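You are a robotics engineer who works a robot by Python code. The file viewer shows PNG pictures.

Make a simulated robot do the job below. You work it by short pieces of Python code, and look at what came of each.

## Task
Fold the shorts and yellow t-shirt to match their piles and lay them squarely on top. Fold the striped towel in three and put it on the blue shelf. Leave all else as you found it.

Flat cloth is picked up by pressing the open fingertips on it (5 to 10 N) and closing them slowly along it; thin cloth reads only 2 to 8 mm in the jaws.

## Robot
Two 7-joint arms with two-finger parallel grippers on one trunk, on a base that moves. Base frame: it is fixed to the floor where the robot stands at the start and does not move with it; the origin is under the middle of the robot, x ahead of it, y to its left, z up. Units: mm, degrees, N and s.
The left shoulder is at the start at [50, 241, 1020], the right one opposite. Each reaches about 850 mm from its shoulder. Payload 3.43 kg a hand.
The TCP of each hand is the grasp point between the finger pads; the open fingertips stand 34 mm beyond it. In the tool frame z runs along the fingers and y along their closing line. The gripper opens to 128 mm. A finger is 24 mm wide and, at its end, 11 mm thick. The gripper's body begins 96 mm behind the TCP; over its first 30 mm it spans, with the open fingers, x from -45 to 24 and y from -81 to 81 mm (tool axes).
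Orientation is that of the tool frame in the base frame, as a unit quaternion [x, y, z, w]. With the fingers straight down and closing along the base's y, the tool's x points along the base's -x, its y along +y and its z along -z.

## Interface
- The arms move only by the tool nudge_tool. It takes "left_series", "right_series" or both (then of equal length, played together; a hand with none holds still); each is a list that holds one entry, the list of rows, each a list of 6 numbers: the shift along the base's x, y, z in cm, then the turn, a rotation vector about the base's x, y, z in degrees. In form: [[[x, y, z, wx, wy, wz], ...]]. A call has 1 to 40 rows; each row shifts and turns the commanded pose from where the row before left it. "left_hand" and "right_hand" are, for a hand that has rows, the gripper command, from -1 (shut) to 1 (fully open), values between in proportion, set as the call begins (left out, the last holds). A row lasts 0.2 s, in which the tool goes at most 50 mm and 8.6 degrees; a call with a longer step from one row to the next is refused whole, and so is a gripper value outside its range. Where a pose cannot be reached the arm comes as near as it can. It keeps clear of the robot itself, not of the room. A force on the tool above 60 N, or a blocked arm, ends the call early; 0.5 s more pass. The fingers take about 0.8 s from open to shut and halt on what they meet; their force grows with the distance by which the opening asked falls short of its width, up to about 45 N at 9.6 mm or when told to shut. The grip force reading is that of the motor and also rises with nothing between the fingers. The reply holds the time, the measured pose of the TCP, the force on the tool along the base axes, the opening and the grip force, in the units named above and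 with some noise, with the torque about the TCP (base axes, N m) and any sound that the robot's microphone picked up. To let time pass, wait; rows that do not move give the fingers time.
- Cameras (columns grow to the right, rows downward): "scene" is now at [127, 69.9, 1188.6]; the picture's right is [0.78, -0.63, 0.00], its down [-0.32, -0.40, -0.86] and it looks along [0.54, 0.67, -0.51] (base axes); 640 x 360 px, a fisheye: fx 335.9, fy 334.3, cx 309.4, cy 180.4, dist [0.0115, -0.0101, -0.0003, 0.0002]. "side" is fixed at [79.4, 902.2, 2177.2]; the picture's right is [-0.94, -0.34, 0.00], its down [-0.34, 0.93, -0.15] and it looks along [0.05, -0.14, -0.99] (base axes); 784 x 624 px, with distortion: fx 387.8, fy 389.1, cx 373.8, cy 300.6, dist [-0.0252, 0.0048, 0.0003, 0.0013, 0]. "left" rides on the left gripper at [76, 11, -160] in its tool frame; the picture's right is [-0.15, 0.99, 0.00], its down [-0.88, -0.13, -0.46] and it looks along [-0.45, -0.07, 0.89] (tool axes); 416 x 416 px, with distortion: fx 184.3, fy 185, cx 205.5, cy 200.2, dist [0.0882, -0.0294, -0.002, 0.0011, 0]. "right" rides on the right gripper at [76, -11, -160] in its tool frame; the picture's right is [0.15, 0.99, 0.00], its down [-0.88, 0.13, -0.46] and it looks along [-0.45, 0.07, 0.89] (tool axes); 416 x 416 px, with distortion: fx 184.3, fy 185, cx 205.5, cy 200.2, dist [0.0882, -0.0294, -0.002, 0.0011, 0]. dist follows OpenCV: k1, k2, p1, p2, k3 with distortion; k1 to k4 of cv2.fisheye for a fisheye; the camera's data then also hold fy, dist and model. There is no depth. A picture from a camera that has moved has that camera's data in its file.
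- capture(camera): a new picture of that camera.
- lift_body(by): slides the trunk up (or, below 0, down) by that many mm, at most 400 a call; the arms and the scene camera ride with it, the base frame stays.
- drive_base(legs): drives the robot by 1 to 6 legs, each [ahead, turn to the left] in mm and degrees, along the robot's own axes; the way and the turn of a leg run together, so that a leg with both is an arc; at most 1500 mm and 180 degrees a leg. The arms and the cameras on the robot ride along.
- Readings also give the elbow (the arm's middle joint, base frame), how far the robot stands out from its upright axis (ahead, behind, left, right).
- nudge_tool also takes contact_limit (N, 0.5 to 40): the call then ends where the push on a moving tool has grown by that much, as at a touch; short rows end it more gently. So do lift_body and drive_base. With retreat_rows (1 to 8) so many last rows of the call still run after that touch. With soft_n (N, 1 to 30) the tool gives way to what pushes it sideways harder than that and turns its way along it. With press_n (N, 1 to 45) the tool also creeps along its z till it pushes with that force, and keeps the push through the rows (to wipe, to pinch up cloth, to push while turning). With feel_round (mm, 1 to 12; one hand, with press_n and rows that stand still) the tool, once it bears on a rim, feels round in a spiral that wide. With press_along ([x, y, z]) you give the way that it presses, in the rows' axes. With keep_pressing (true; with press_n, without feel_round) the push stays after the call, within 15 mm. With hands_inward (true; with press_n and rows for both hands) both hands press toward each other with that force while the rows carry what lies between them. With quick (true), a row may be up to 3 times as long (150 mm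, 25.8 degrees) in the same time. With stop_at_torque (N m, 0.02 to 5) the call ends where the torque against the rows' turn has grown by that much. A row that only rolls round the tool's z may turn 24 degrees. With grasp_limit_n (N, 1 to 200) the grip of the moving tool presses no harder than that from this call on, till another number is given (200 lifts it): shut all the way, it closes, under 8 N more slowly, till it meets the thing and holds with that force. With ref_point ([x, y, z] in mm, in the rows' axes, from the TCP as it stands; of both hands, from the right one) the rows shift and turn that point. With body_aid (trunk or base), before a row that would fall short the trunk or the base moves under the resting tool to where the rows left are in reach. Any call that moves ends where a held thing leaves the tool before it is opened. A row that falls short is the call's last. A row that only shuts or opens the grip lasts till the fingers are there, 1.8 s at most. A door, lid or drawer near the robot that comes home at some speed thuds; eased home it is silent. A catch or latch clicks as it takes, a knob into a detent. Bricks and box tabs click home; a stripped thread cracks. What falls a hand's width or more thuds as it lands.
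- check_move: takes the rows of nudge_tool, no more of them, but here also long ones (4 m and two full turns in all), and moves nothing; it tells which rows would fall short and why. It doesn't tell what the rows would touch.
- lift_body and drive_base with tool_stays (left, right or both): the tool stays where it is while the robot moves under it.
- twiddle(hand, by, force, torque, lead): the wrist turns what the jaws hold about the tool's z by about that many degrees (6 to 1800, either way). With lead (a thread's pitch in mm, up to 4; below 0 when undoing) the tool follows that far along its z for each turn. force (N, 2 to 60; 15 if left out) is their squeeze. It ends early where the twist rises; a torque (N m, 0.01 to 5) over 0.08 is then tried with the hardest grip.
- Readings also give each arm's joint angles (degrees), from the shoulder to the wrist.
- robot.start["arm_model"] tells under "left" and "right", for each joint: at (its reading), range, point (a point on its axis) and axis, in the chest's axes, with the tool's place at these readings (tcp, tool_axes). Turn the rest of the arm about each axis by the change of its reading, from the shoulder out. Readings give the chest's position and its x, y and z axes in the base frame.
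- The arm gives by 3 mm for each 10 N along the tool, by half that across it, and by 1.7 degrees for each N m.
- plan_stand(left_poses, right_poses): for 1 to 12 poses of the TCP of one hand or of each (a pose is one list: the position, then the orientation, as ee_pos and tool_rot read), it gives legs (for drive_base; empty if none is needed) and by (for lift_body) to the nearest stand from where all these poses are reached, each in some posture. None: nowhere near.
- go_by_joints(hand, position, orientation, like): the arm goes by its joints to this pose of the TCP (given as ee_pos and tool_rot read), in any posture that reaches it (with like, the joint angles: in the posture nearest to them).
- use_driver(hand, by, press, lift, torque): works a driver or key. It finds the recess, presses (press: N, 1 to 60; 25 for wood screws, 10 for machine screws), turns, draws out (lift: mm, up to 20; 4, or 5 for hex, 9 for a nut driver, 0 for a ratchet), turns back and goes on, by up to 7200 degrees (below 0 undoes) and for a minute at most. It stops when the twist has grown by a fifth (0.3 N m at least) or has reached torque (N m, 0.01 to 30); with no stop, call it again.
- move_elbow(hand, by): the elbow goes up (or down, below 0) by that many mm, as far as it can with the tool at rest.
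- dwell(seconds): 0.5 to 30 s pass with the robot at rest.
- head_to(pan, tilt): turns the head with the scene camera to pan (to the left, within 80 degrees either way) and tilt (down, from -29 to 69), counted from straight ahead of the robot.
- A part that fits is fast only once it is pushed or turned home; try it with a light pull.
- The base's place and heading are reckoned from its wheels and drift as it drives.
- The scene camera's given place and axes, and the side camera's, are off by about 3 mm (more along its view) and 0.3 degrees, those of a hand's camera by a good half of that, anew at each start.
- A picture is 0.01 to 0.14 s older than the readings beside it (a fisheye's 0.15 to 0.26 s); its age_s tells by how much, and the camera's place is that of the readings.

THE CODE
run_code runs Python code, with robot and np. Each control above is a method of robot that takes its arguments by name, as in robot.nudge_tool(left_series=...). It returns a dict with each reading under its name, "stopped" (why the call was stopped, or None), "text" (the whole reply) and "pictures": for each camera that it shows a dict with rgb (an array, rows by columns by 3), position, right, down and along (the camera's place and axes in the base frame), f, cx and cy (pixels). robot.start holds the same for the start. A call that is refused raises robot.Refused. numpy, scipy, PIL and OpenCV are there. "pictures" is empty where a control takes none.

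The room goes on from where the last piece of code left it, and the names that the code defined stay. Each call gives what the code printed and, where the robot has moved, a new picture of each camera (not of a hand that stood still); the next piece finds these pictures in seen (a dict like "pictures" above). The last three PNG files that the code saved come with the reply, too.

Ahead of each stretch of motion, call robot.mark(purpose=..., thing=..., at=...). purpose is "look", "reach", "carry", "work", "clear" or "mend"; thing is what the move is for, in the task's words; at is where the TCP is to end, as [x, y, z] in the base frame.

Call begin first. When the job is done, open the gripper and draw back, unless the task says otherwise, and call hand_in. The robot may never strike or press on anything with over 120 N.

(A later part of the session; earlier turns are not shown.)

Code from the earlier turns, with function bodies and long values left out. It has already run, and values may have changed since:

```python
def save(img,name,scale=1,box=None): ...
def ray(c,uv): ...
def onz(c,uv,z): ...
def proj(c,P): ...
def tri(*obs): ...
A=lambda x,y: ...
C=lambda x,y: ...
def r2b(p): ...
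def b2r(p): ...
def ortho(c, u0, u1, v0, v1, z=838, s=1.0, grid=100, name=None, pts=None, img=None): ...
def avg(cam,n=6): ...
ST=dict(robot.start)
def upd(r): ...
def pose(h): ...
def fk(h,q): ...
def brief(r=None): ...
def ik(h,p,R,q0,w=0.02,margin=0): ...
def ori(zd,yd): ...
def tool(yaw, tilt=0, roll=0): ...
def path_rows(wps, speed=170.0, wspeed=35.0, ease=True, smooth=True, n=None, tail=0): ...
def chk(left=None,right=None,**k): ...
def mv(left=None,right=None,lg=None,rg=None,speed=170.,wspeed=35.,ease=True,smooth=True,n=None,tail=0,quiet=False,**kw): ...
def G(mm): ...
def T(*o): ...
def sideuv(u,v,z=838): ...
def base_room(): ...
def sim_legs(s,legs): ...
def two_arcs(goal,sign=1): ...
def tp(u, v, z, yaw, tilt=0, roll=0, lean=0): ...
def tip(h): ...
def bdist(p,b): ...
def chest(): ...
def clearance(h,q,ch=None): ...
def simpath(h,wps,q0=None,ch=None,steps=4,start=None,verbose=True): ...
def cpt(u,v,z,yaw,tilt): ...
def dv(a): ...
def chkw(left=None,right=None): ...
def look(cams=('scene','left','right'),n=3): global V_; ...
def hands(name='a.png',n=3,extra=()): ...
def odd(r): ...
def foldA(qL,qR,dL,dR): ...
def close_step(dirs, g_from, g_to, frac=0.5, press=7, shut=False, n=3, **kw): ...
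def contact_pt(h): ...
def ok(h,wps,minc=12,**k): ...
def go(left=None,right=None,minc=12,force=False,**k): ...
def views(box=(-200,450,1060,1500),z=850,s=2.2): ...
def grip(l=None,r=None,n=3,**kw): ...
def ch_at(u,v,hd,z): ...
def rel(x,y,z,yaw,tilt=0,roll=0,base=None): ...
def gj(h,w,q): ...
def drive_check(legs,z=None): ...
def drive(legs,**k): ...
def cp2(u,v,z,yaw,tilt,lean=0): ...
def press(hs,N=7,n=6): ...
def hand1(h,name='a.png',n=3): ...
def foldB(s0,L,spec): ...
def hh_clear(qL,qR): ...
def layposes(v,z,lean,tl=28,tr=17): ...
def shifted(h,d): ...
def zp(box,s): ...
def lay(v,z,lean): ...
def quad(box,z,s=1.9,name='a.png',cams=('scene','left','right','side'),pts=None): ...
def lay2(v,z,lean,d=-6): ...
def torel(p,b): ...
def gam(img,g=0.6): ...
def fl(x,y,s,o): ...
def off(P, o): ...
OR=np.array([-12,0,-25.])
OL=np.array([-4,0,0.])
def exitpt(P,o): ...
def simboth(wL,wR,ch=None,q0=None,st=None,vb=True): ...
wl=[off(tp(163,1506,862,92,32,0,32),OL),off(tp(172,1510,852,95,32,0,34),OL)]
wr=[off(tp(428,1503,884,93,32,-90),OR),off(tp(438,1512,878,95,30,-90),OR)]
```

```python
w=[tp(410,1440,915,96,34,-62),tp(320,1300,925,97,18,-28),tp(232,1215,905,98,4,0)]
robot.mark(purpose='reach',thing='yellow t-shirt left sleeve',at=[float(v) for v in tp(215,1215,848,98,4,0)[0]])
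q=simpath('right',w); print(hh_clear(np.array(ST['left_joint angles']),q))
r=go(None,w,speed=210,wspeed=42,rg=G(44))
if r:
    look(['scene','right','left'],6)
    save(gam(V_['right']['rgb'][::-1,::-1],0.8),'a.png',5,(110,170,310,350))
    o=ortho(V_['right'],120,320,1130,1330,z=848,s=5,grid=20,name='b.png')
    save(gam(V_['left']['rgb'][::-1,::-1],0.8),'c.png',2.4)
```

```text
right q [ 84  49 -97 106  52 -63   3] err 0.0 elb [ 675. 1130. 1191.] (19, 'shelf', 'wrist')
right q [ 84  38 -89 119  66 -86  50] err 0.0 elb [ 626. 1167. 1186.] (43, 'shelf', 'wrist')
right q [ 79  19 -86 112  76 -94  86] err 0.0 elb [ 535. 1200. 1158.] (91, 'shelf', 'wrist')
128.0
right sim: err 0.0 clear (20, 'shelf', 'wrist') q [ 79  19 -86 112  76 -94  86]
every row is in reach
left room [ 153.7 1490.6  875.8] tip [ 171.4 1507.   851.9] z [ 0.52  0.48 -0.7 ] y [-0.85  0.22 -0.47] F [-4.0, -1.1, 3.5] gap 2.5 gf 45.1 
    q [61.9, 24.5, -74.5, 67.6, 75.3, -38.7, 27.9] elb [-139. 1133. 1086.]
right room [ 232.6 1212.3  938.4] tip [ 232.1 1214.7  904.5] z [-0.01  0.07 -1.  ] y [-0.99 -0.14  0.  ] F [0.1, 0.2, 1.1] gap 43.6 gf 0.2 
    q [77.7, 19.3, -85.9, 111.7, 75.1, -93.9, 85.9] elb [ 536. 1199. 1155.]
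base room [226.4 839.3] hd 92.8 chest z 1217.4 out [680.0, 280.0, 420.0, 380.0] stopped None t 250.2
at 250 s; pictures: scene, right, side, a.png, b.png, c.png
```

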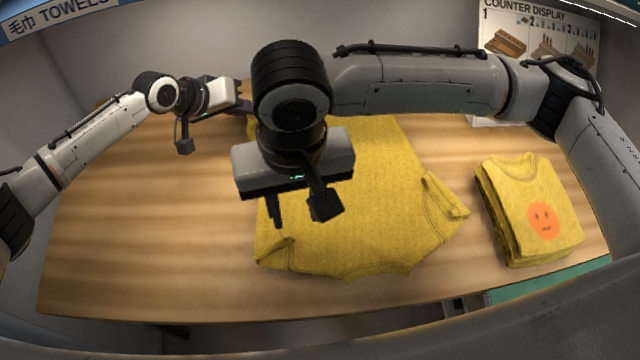

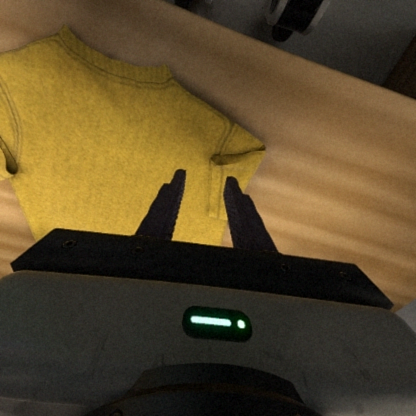

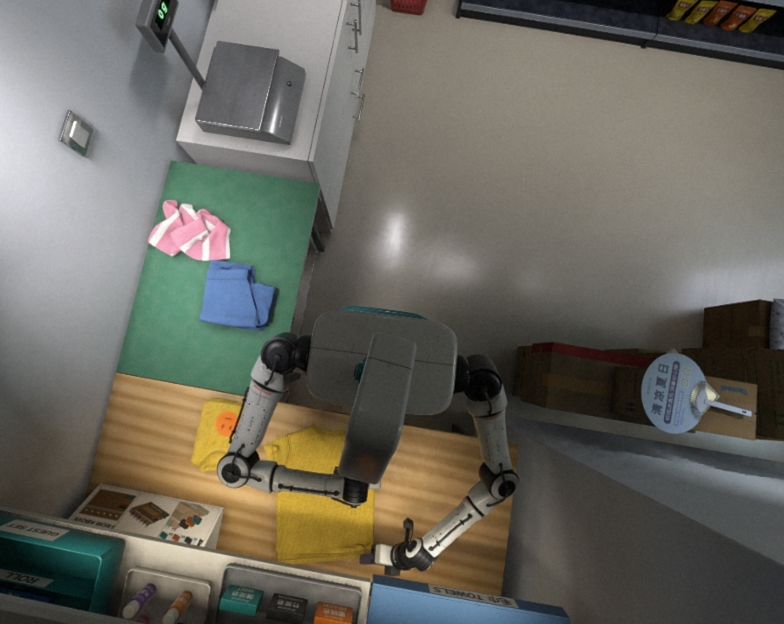

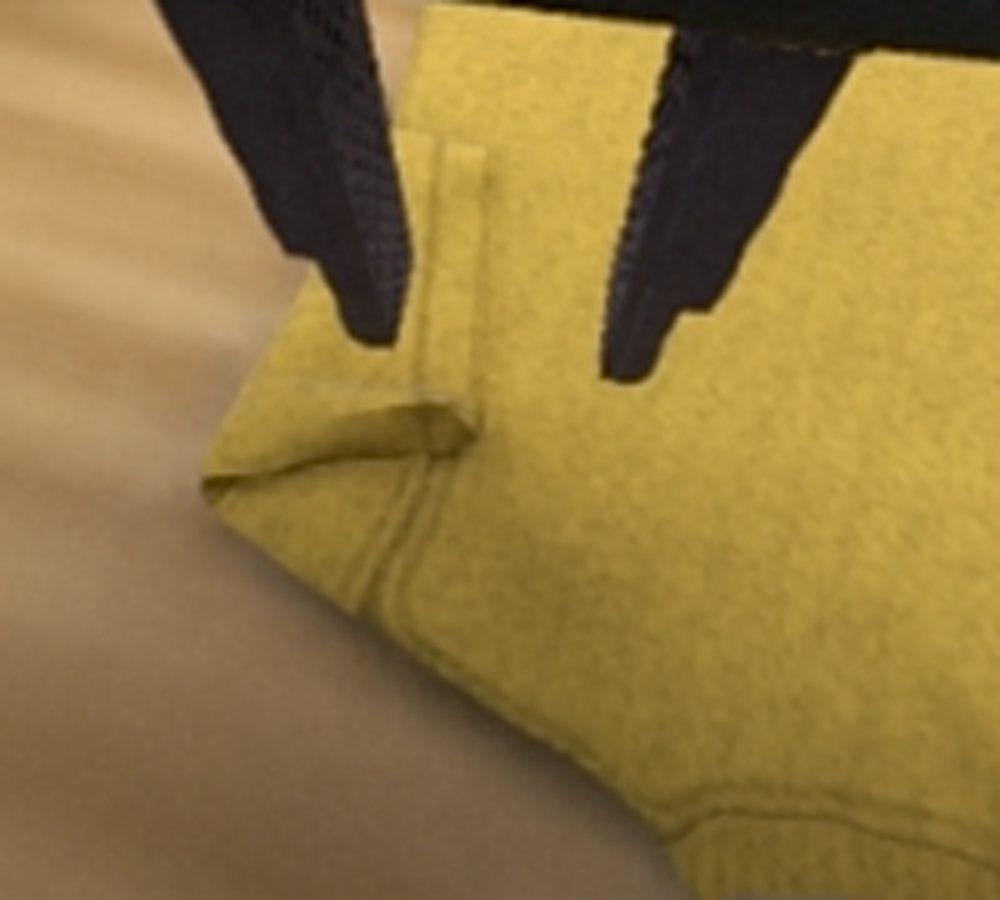

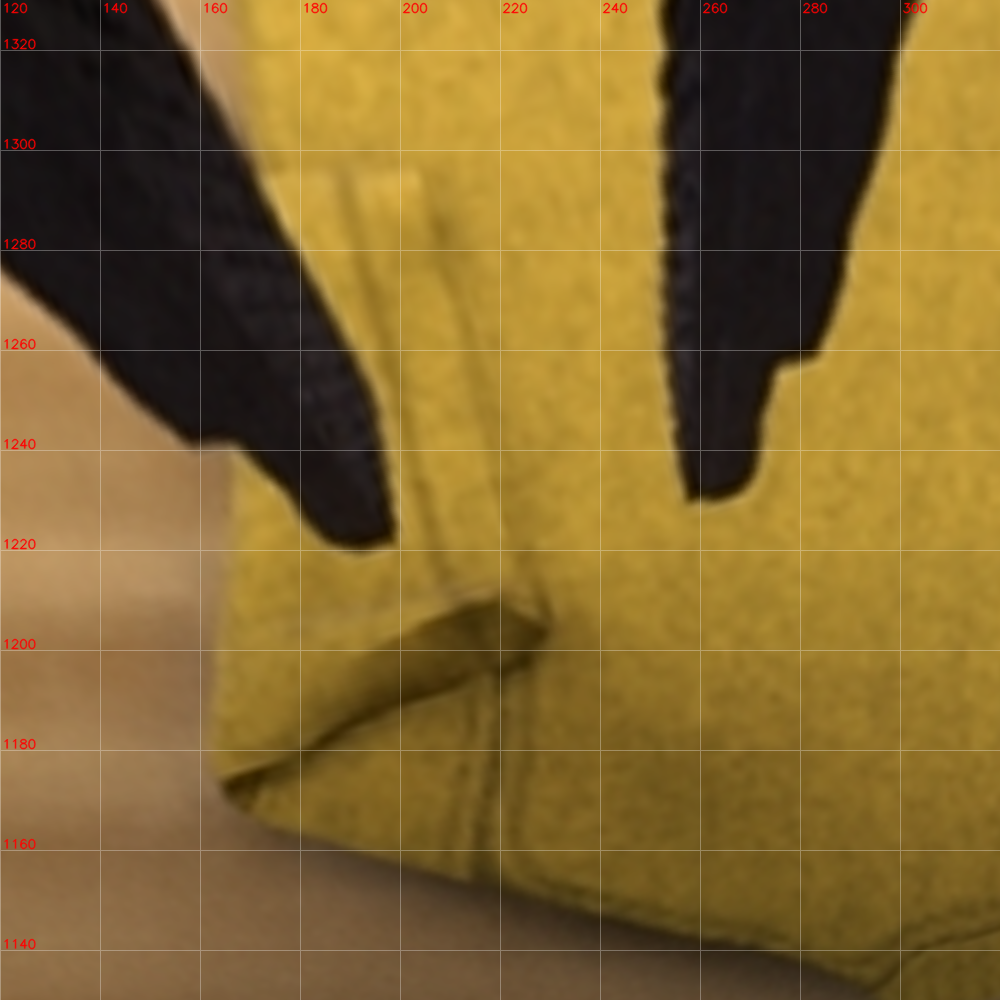

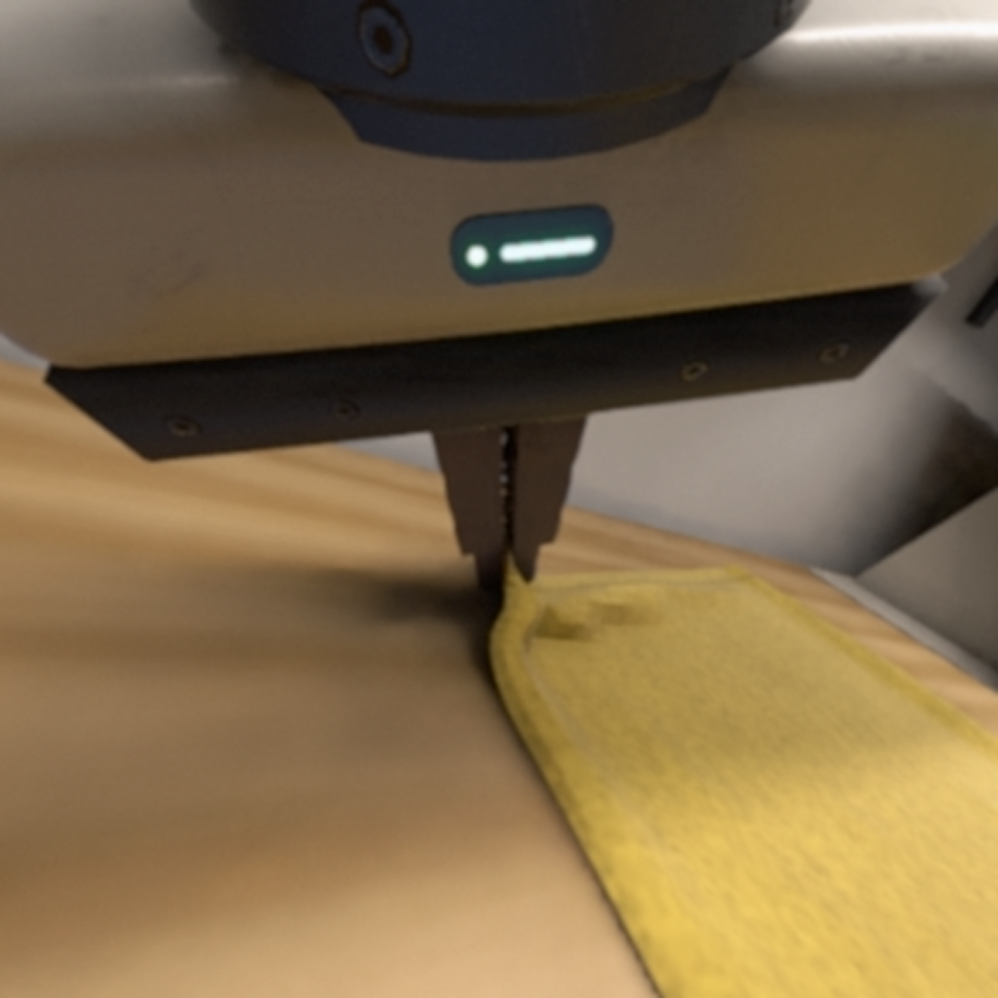

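```python
Lp=off(tp(167,1533,853,96,33,0,36),OL)
qL=simpath('left',[Lp])
for tilt in (4,12,18):
    w=[cp2(272,1228,846,90,tilt),cp2(200,1230,846,90,tilt),cp2(110,1232,850,94,tilt)]
    q=simpath('right',w); print(tilt,hh_clear(qL,q))
```

```text
left q [ 62  22 -72  60  81 -37  19] err 0.0 elb [-125. 1137. 1082.] (43, 'bench', 'body')
right q [ 72  26 -90 109  69 -88  86] err 0.0 elb [ 570. 1182. 1131.] (102, 'shelf', 'wrist')
right q [ 73  12 -89  98  69 -89  89] err 0.0 elb [ 499. 1197. 1126.] (101, 'shelf', 'wrist')
right q [ 73  -4 -89  81  69 -89  84] err 0.0 elb [ 409. 1195. 1130.] (98, 'shelf', 'wrist')
4 29.0
right q [ 72  26 -92 116  59 -89  93] err 0.0 elb [ 572. 1181. 1130.] (112, 'shelf', 'elbow')
right q [ 72  13 -92 105  60 -90  96] err 0.0 elb [ 500. 1197. 1124.] (119, 'shelf', 'elbow')
right q [ 73  -3 -91  88  61 -89  91] err 0.0 elb [ 413. 1195. 1127.] (117, 'shelf', 'elbow')
12 43.0
right q [ 72  26 -95 120  52 -90  99] err 0.0 elb [ 571. 1181. 1128.] (112, 'shelf', 'elbow')
right q [ 72  12 -94 109  53 -92 101] err 0.0 elb [ 498. 1196. 1121.] (122, 'shelf', 'elbow')
right q [ 72  -3 -93  93  54 -91  96] err 0.0 elb [ 414. 1193. 1123.] (120, 'shelf', 'elbow')
18 55.0
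at 250 s; pictures: none, as the robot has not moved
```

```python
robot.mark(purpose='work',thing='yellow t-shirt: smooth the left sleeve',at=[float(v) for v in cp2(112,1230,856,94,14)[0]])
r=go([off(tp(169,1522,853,95.5,32.5,0,35),OL),Lp],[cp2(268,1226,872,92,12),cp2(274,1230,846.2,90,14)],speed=110,quiet=True)
if r:
    print(tip('right'),contact_pt('right'))
    r=go(None,[cp2(215,1231,846.2,90,14),cp2(175,1232,848.5,91,14),cp2(140,1233,851,92,14),cp2(108,1232,853,94,14)],speed=80,tail=1)
    look(['scene','right','left'],4)
    save(gam(V_['right']['rgb'][::-1,::-1],0.8),'a.png',4,(80,150,330,350))
    o=ortho(V_['right'],50,290,1130,1330,z=846,s=4.5,grid=20,name='b.png')
    save(gam(V_['left']['rgb'][::-1,::-1],0.8),'c.png',2.4)
```

```text
left sim: err 0.0 clear (43, 'bench', 'body') q [ 62  22 -72  60  81 -37  19]
right sim: err 0.0 clear (115, 'shelf', 'elbow') q [ 72  27 -93 117  57 -89  95]
every row is in reach
[ 274.13576714 1241.99108927  849.06641337] [ 274.14418584 1230.33214761  846.22581336]
right sim: err 0.0 clear (117, 'shelf', 'elbow') q [ 73  -4 -92  90  59 -90  93]
every row is in reach
left room [ 148.9 1511.1  875.4] tip [ 167.2 1527.9  852.2] z [ 0.54  0.49 -0.68] y [-0.84  0.23 -0.49] F [-2.8, -5.4, 5.1] gap 2.5 gf 44.6 
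    q [61.5, 21.7, -71.8, 60.1, 81.1, -37.8, 18.8] elb [-125. 1137. 1083.]
right room [ 107.4 1235.   889. ] tip [ 107.  1243.4  856. ] z [-0.01  0.25 -0.97] y [-1.   -0.06 -0.  ] F [0.0, -0.3, 1.1] gap 43.6 gf 0.1 
    q [73.3, -4.0, -92.3, 89.6, 59.2, -89.9, 93.3] elb [ 411. 1195. 1129.]
base room [226.4 839.3] hd 92.8 chest z 1218.4 out [700.0, 280.0, 410.0, 300.0] stopped None t 254.8
at 255 s; pictures: scene, right, left, side, a.png, b.png, c.png
```

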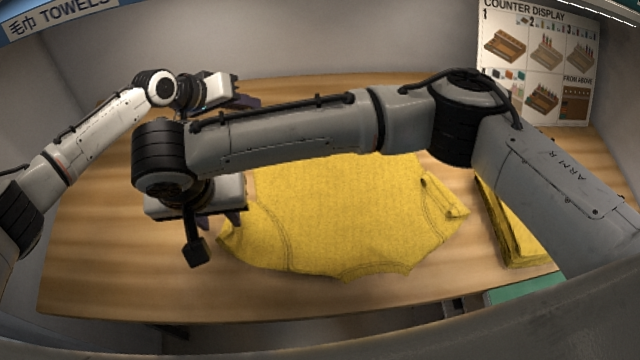

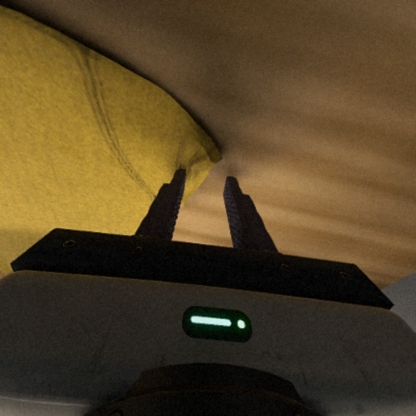

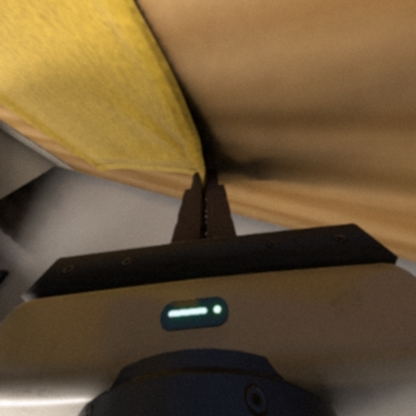

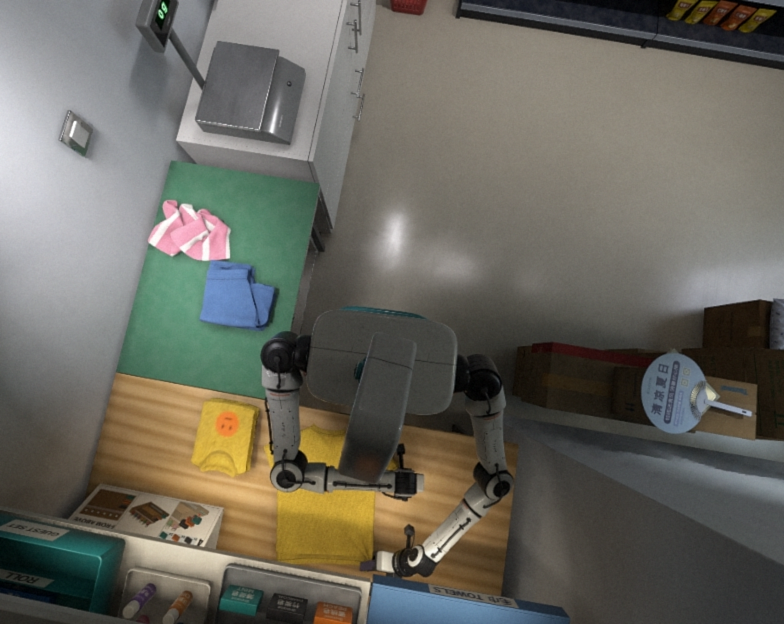

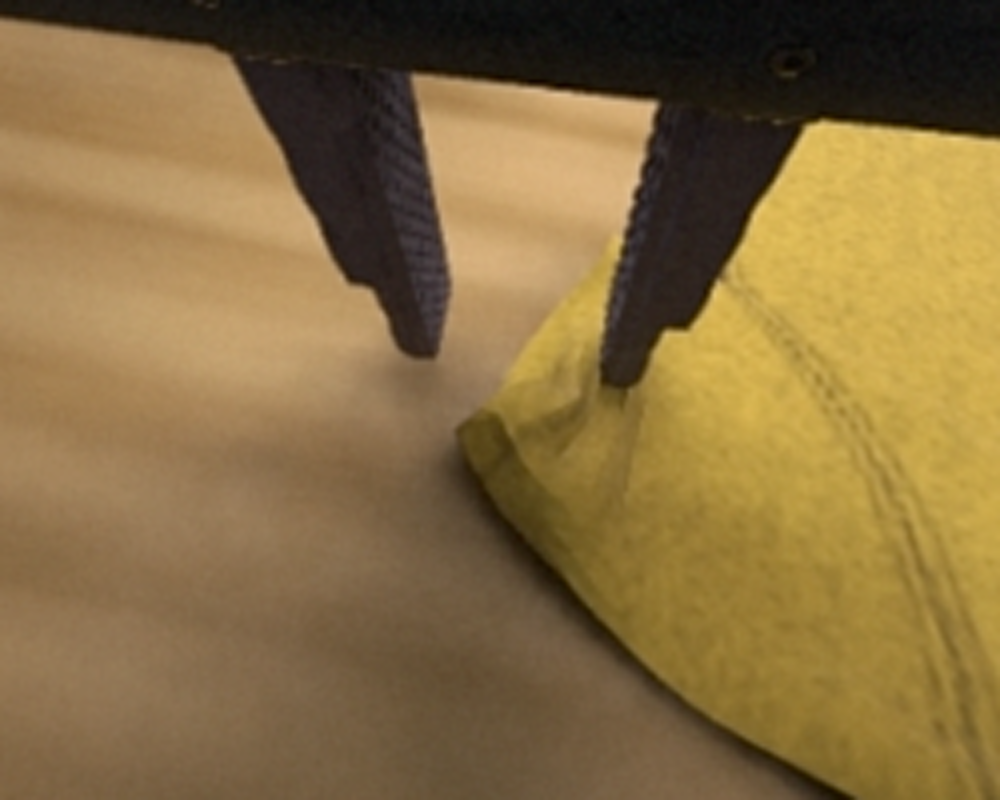

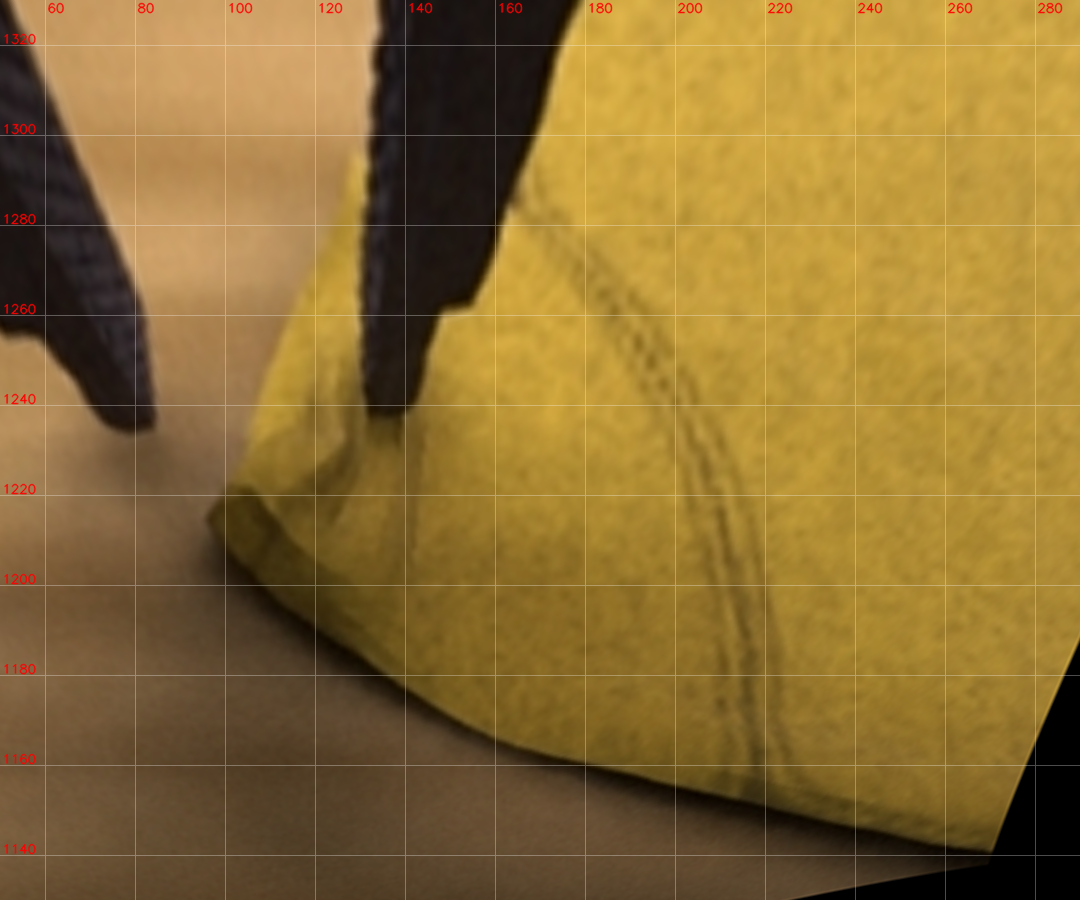

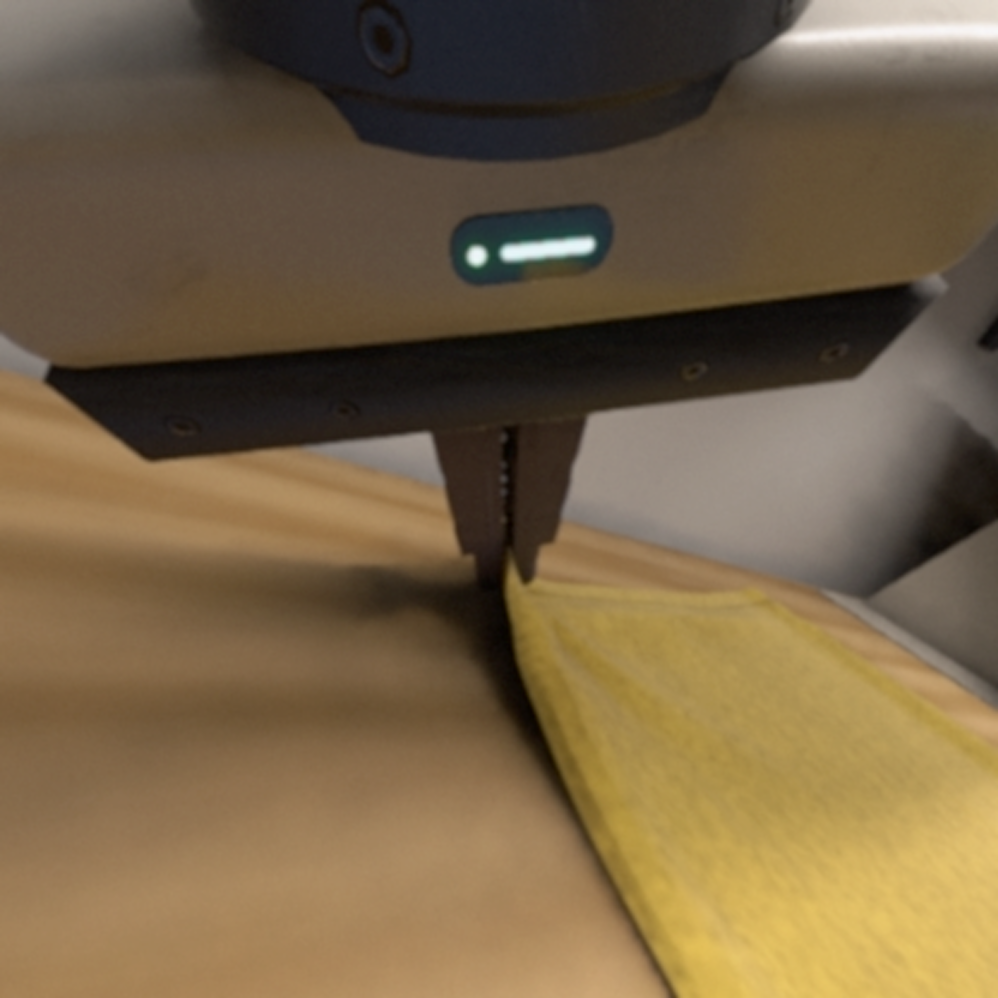

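```python
robot.mark(purpose='reach',thing='yellow t-shirt left sleeve',at=[float(v) for v in cp2(120,1222,843,92,14,3.5)[0]])
Lp2=off(tp(167,1533,856,96,33,0,36),OL)
r=go([off(tp(167,1533,855,96,33,0,36),OL),Lp2],[cp2(118,1225,860,93,14,2),cp2(120,1222,844.5,92,14,3.5)],speed=60,quiet=True)
if r:
    press(['right'],7,4); print(contact_pt('right'))
    close_step({'right':2},44,26)
    close_step({'right':2},26,10)
    close_step({'right':2},10,2,shut=True,n=5,grasp_limit_n=35)
    brief()
    look(['scene','right'],3)
    save(gam(V_['right']['rgb'][::-1,::-1],0.8),'a.png',4,(80,150,330,350))
    save(gam(V_['scene']['rgb'],0.8),'b.png',6,(170,170,330,300))
```

```text
left sim: err 0.0 clear (45, 'bench', 'body') q [ 62  22 -72  60  81 -38  19]
right sim: err 0.0 clear (117, 'shelf', 'elbow') q [ 73  -5 -94  89  59 -93  97]
every row is in reach
[ 120.08539604 1222.40959759  842.44326828]
left room [ 149.  1513.9  875.3] tip [ 167.2 1531.1  852.3] z [ 0.54  0.5  -0.68] y [-0.84  0.23 -0.49] F [-3.2, -3.7, 3.1] gap 2.5 gf 45.0 
    q [61.5, 21.5, -71.9, 59.8, 80.5, -37.1, 19.1] elb [-124. 1137. 1083.]
right room [ 138.2 1226.   877.6] tip [ 139.7 1234.4  844.7] z [ 0.04  0.25 -0.97] y [-1.   -0.02 -0.05] F [-1.7, -1.3, 6.7] gap 2.9 gf 45.3 
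    q [72.1, -1.0, -93.7, 94.1, 58.2, -92.9, 96.9] elb [ 426. 1195. 1122.]
base room [224.2 839.8] hd 92.7 chest z 1218.4 out [700.0, 280.0, 410.0, 290.0] stopped None t 260.4
at 260 s; pictures: scene, right, side, a.png, b.png
```

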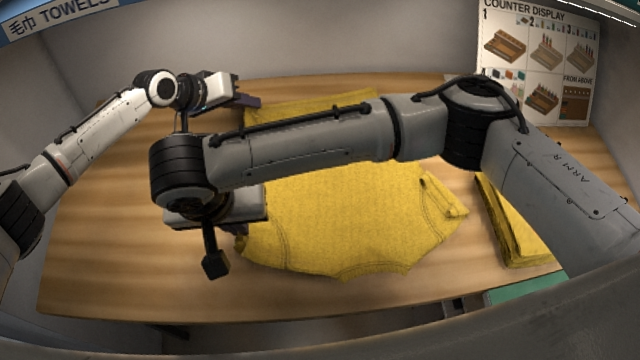

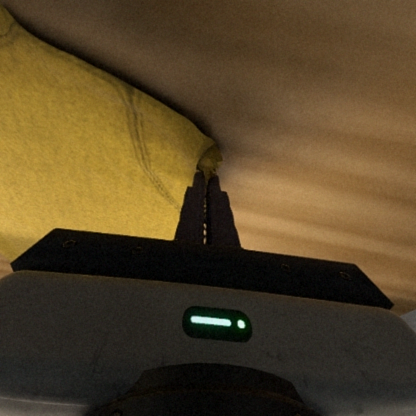

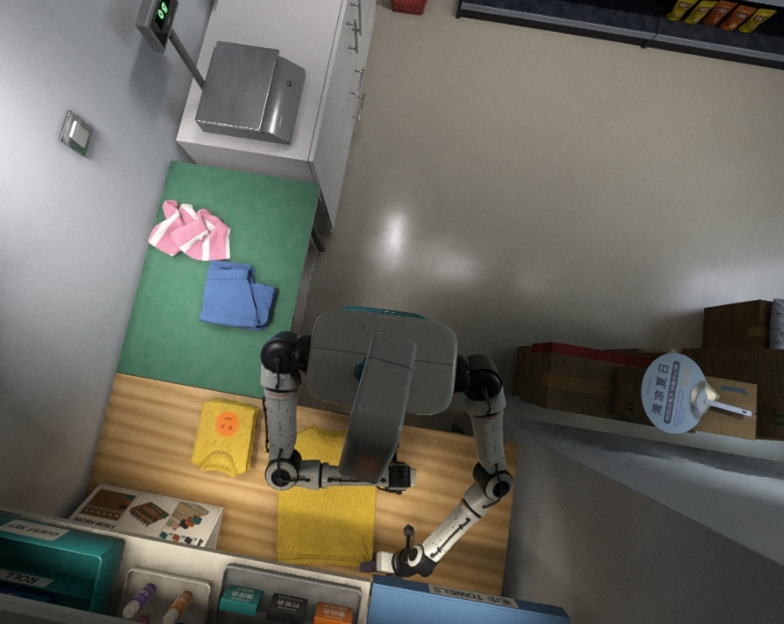

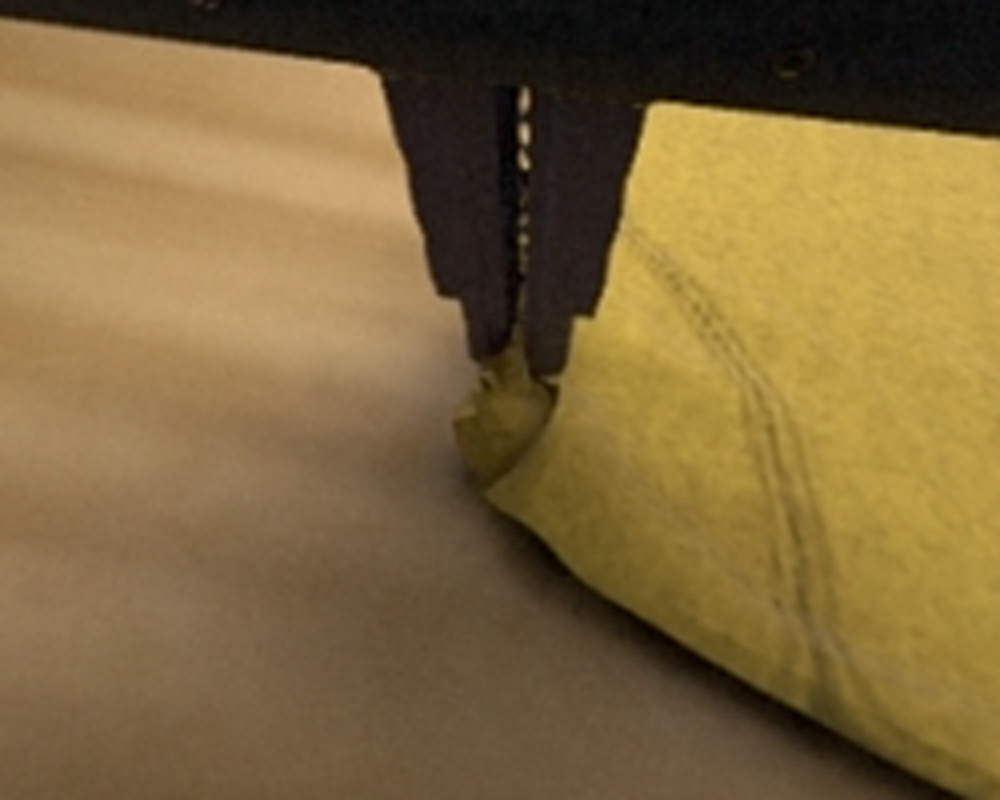

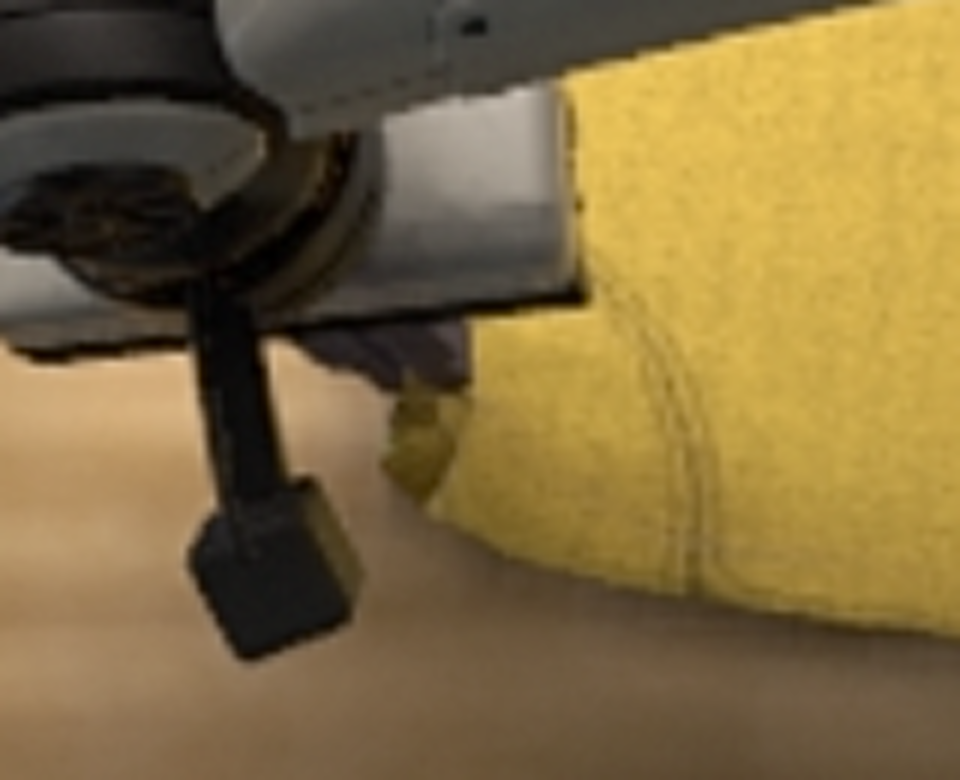

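```python
def arcpts(p0,p1,z0,z1,h,ts):
    p0=np.array(p0,float);p1=np.array(p1,float)
    return [(*(p0+(p1-p0)*(1-np.cos(np.pi*t))/2),z0+(z1-z0)*t+h*np.sin(np.pi*t)) for t in ts]
ts=[0.17,0.33,0.5,0.67,0.83,1]
PR=arcpts((141,1234),(351,1265),845,855,80,ts); PL=arcpts((167,1531),(247,1544),853,856,27,ts)
lr=[6,3,-8,-20,-29,-34]; ll=[31,19,4,-11,-23,-30]
wR=[tp(*p,92+6.5*t,14,0,l) for p,l,t in zip(PR,lr,ts)]
wL=[tp(*p,96+2.5*t,33,0,l) for p,l,t in zip(PL,ll,ts)]
_=simboth(wL,wR)
```

```text
left q [ 65  21 -75  63  70 -40  33] err 0.0 elb [-121. 1145. 1099.] (49, 'bench', 'body')
right q [ 76   0 -90  97  63 -99  96] err 0.0 elb [ 430. 1202. 1145.] (107, 'shelf', 'elbow')
   hh 59.0 dist 298
left q [ 70  14 -80  64  55 -51  53] err 0.0 elb [ -86. 1165. 1119.] (49, 'shelf', 'wrist')
right q [ 78   9 -87 107  66 -99  94] err 0.0 elb [ 482. 1206. 1157.] (99, 'shelf', 'elbow')
   hh 53.0 dist 298
left q [ 75  -1 -85  51  48 -64  63] err 0.0 elb [  -5. 1179. 1141.] (33, 'shelf', 'wrist')
right q [ 76  29 -81 120  67 -89  85] err 0.0 elb [ 588. 1180. 1152.] (101, 'shelf', 'elbow')
   hh 53.0 dist 298
left q [ 77 -23 -90  19  47 -68  61] err 12.9 elb [ 110. 1155. 1155.] (33, 'shelf', 'wrist')
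right q [ 68  50 -77 125  72 -71  67] err 0.0 elb [ 682. 1112. 1145.] (98, 'shelf', 'wrist')
   hh 39.0 dist 299
left q [ 74 -23 -90  25  38 -77  67] err 61.2 elb [ 111. 1153. 1145.] (41, 'shelf', 'wrist')
right q [ 61  62 -75 121  81 -56  46] err 0.0 elb [ 724. 1058. 1144.] (96, 'shelf', 'wrist')
   hh 54.0 dist 299
left q [ 72 -23 -90  27  34 -80  70] err 91.1 elb [ 111. 1150. 1135.] (55, 'shelf', 'wrist')
right q [ 54  64 -76 114  89 -48  30] err 0.0 elb [ 730. 1041. 1134.] (67, 'bench', 'body')
   hh 59.0 dist 298
at 260 s; pictures: none, as the robot has not moved
```

```python
ll=[33,26,17,9,5,3]
PL=arcpts((167,1531),(246,1543),853,856,24,ts)
wL=[tp(*p,96+2.5*t,33+3*t,0,l) for p,l,t in zip(PL,ll,ts)]
_=simboth(wL,wR,vb=False)
robot.mark(purpose='work',thing='yellow t-shirt: fold the left side in',at=[float(v) for v in wR[-1][0]])
r=go(wL,wR,speed=120,wspeed=28,tail=1)
look(['scene','right','left','side'],4)
o=ortho(V_['scene'],110,600,1090,1600,z=846,s=2.2,grid=50,name='b.png')
hands()
```

```text
hh 62.0 dist 298
   hh 69.0 dist 298
   hh 82.0 dist 298
   hh 87.0 dist 299
   hh 101.0 dist 299
   hh 104.0 dist 298
left sim: err 0.0 clear (46, 'shelf', 'wrist') q [ 72 -12 -86  37  42 -60  65]
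right sim: err 0.0 clear (67, 'bench', 'body') q [ 54  64 -76 114  89 -48  30]
every row is in reach
left room [ 248.4 1523.5  882.3] tip [ 247.4 1543.6  854.9] z [-0.03  0.59 -0.81] y [-0.99 -0.11 -0.05] F [-1.1, 0.3, 0.5] gap 2.5 gf 44.7 
    q [72.6, -11.6, -87.3, 37.4, 42.9, -59.2, 65.8] elb [  52. 1169. 1129.]
right room [ 371.5 1261.9  880.5] tip [ 351.9 1265.8  853. ] z [-0.58  0.12 -0.81] y [-0.8  -0.26  0.54] F [0.0, 0.6, 1.8] gap 2.9 gf 44.7 
    q [52.9, 64.0, -74.2, 114.2, 88.3, -49.0, 30.7] elb [ 730. 1040. 1129.]
base room [224.2 839.8] hd 92.7 chest z 1217.5 out [710.0, 280.0, 300.0, 580.0] stopped None t 264.7
at 265 s; pictures: scene, right, left, side, b.png, a.png
```

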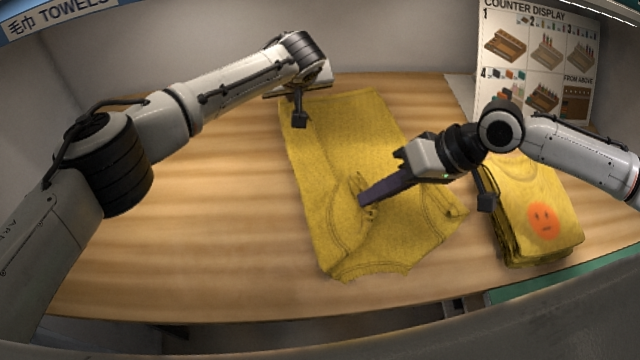

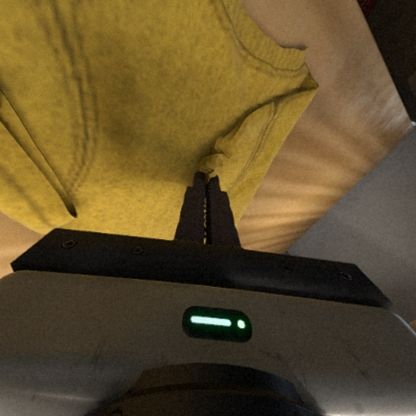

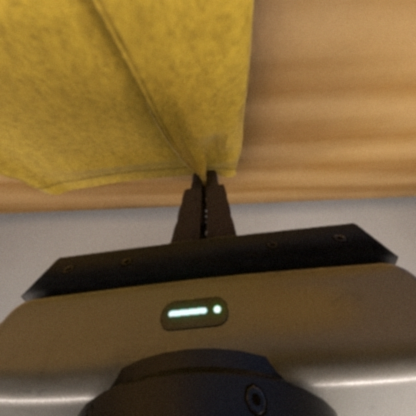

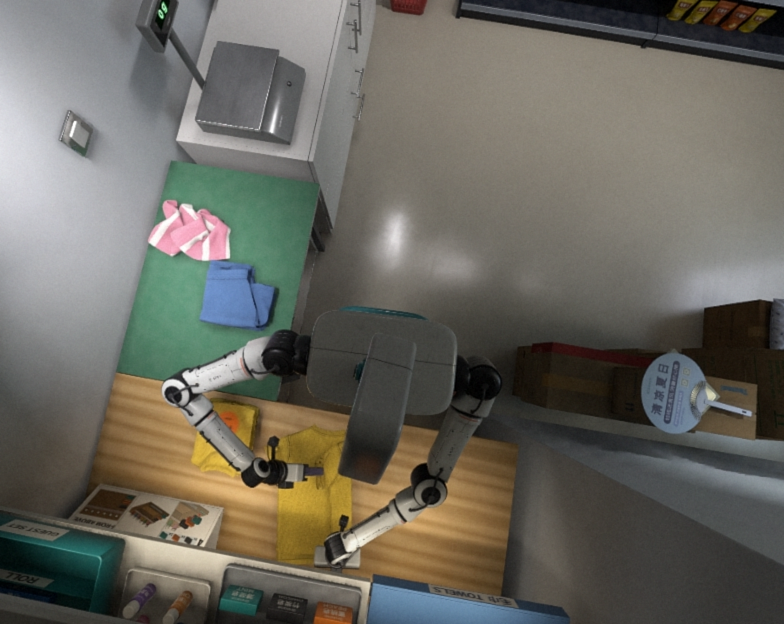

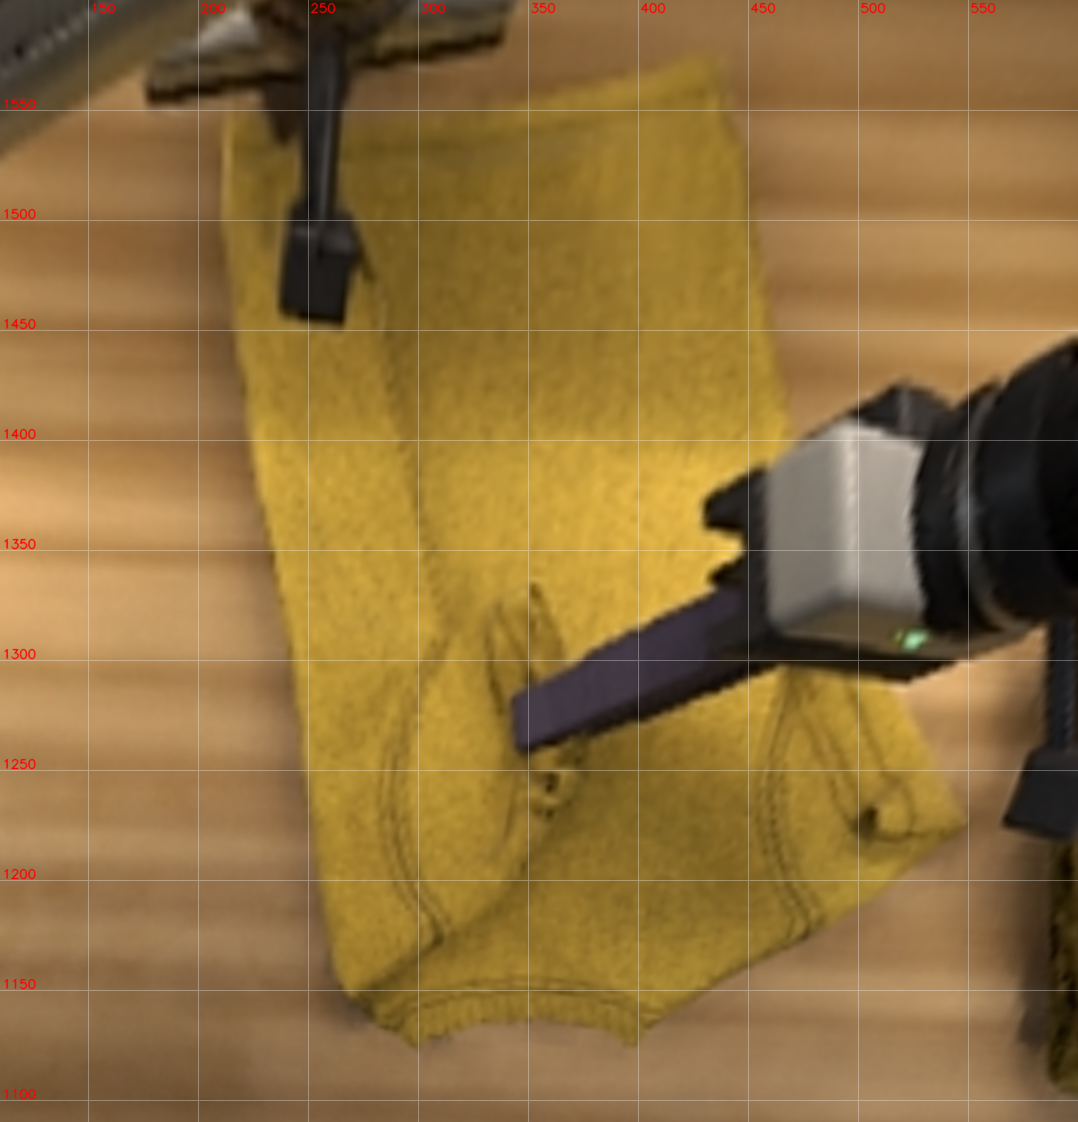

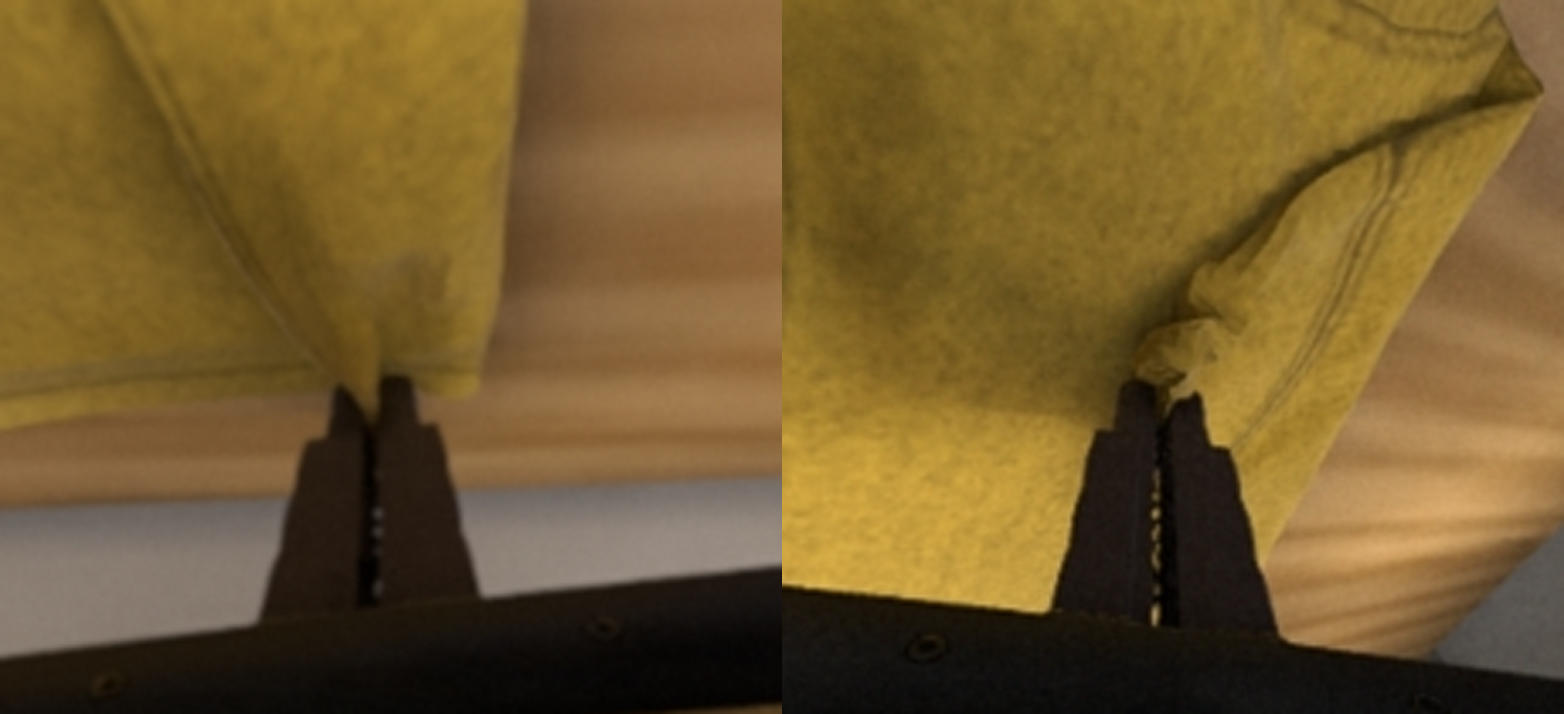

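```python
r=go([tp(232,1542,855,98.5,36,0,3)],[tp(346,1265,857,98.5,14,0,-34)],speed=40,quiet=True)
robot.mark(purpose='clear',thing='yellow t-shirt',at=[float(v) for v in tp(420,1275,900,98.5,14,0,-25)[0]])
grip(l=16,r=16,n=3)
r=go([tp(252,1545,856,98.5,36,0,7),tp(274,1547,858,98.5,36,0,12),tp(284,1535,885,98.5,38,0,14)],
     [tp(366,1268,859,98.5,14,0,-34),tp(392,1272,864,98.5,14,0,-32),tp(420,1275,895,98.5,14,0,-27)],speed=80,tail=1)
look(['scene','right','left','side'],4)
o=ortho(V_['scene'],110,600,1090,1600,z=846,s=2.2,grid=50,name='b.png')
hands()
```

```text
left sim: err 0.0 clear (67, 'shelf', 'wrist') q [ 73  -8 -87  42  43 -61  67]
right sim: err 0.0 clear (67, 'bench', 'body') q [ 53  64 -74 115  88 -49  32]
every row is in reach
left sim: err 0.0 clear (49, 'shelf', 'wrist') q [ 72  -4 -85  52  42 -56  69]
right sim: err 0.0 clear (69, 'bench', 'body') q [ 60  73 -73 117  93 -57  29]
every row is in reach
left room [ 278.3 1513.6  910.5] tip [ 283.4 1535.   884.5] z [ 0.15  0.63 -0.76] y [-0.98  0.   -0.19] F [-1.4, 1.1, 0.4] gap 15.5 gf 0.0 
    q [72.9, -4.2, -85.8, 52.5, 42.5, -55.6, 69.3] elb [  12. 1176. 1128.]
right room [ 436.4 1270.1  924.3] tip [ 420.1 1274.9  894.8] z [-0.48  0.14 -0.87] y [-0.87 -0.24  0.44] F [1.3, -2.8, -0.8] gap 15.8 gf 0.0 
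    q [59.1, 72.3, -71.7, 116.5, 92.4, -57.8, 29.1] elb [ 751. 1016. 1165.]
base room [224.2 839.9] hd 92.7 chest z 1217.4 out [700.0, 280.0, 300.0, 600.0] stopped None t 269.8
at 270 s; pictures: scene, right, left, side, b.png, a.png
```

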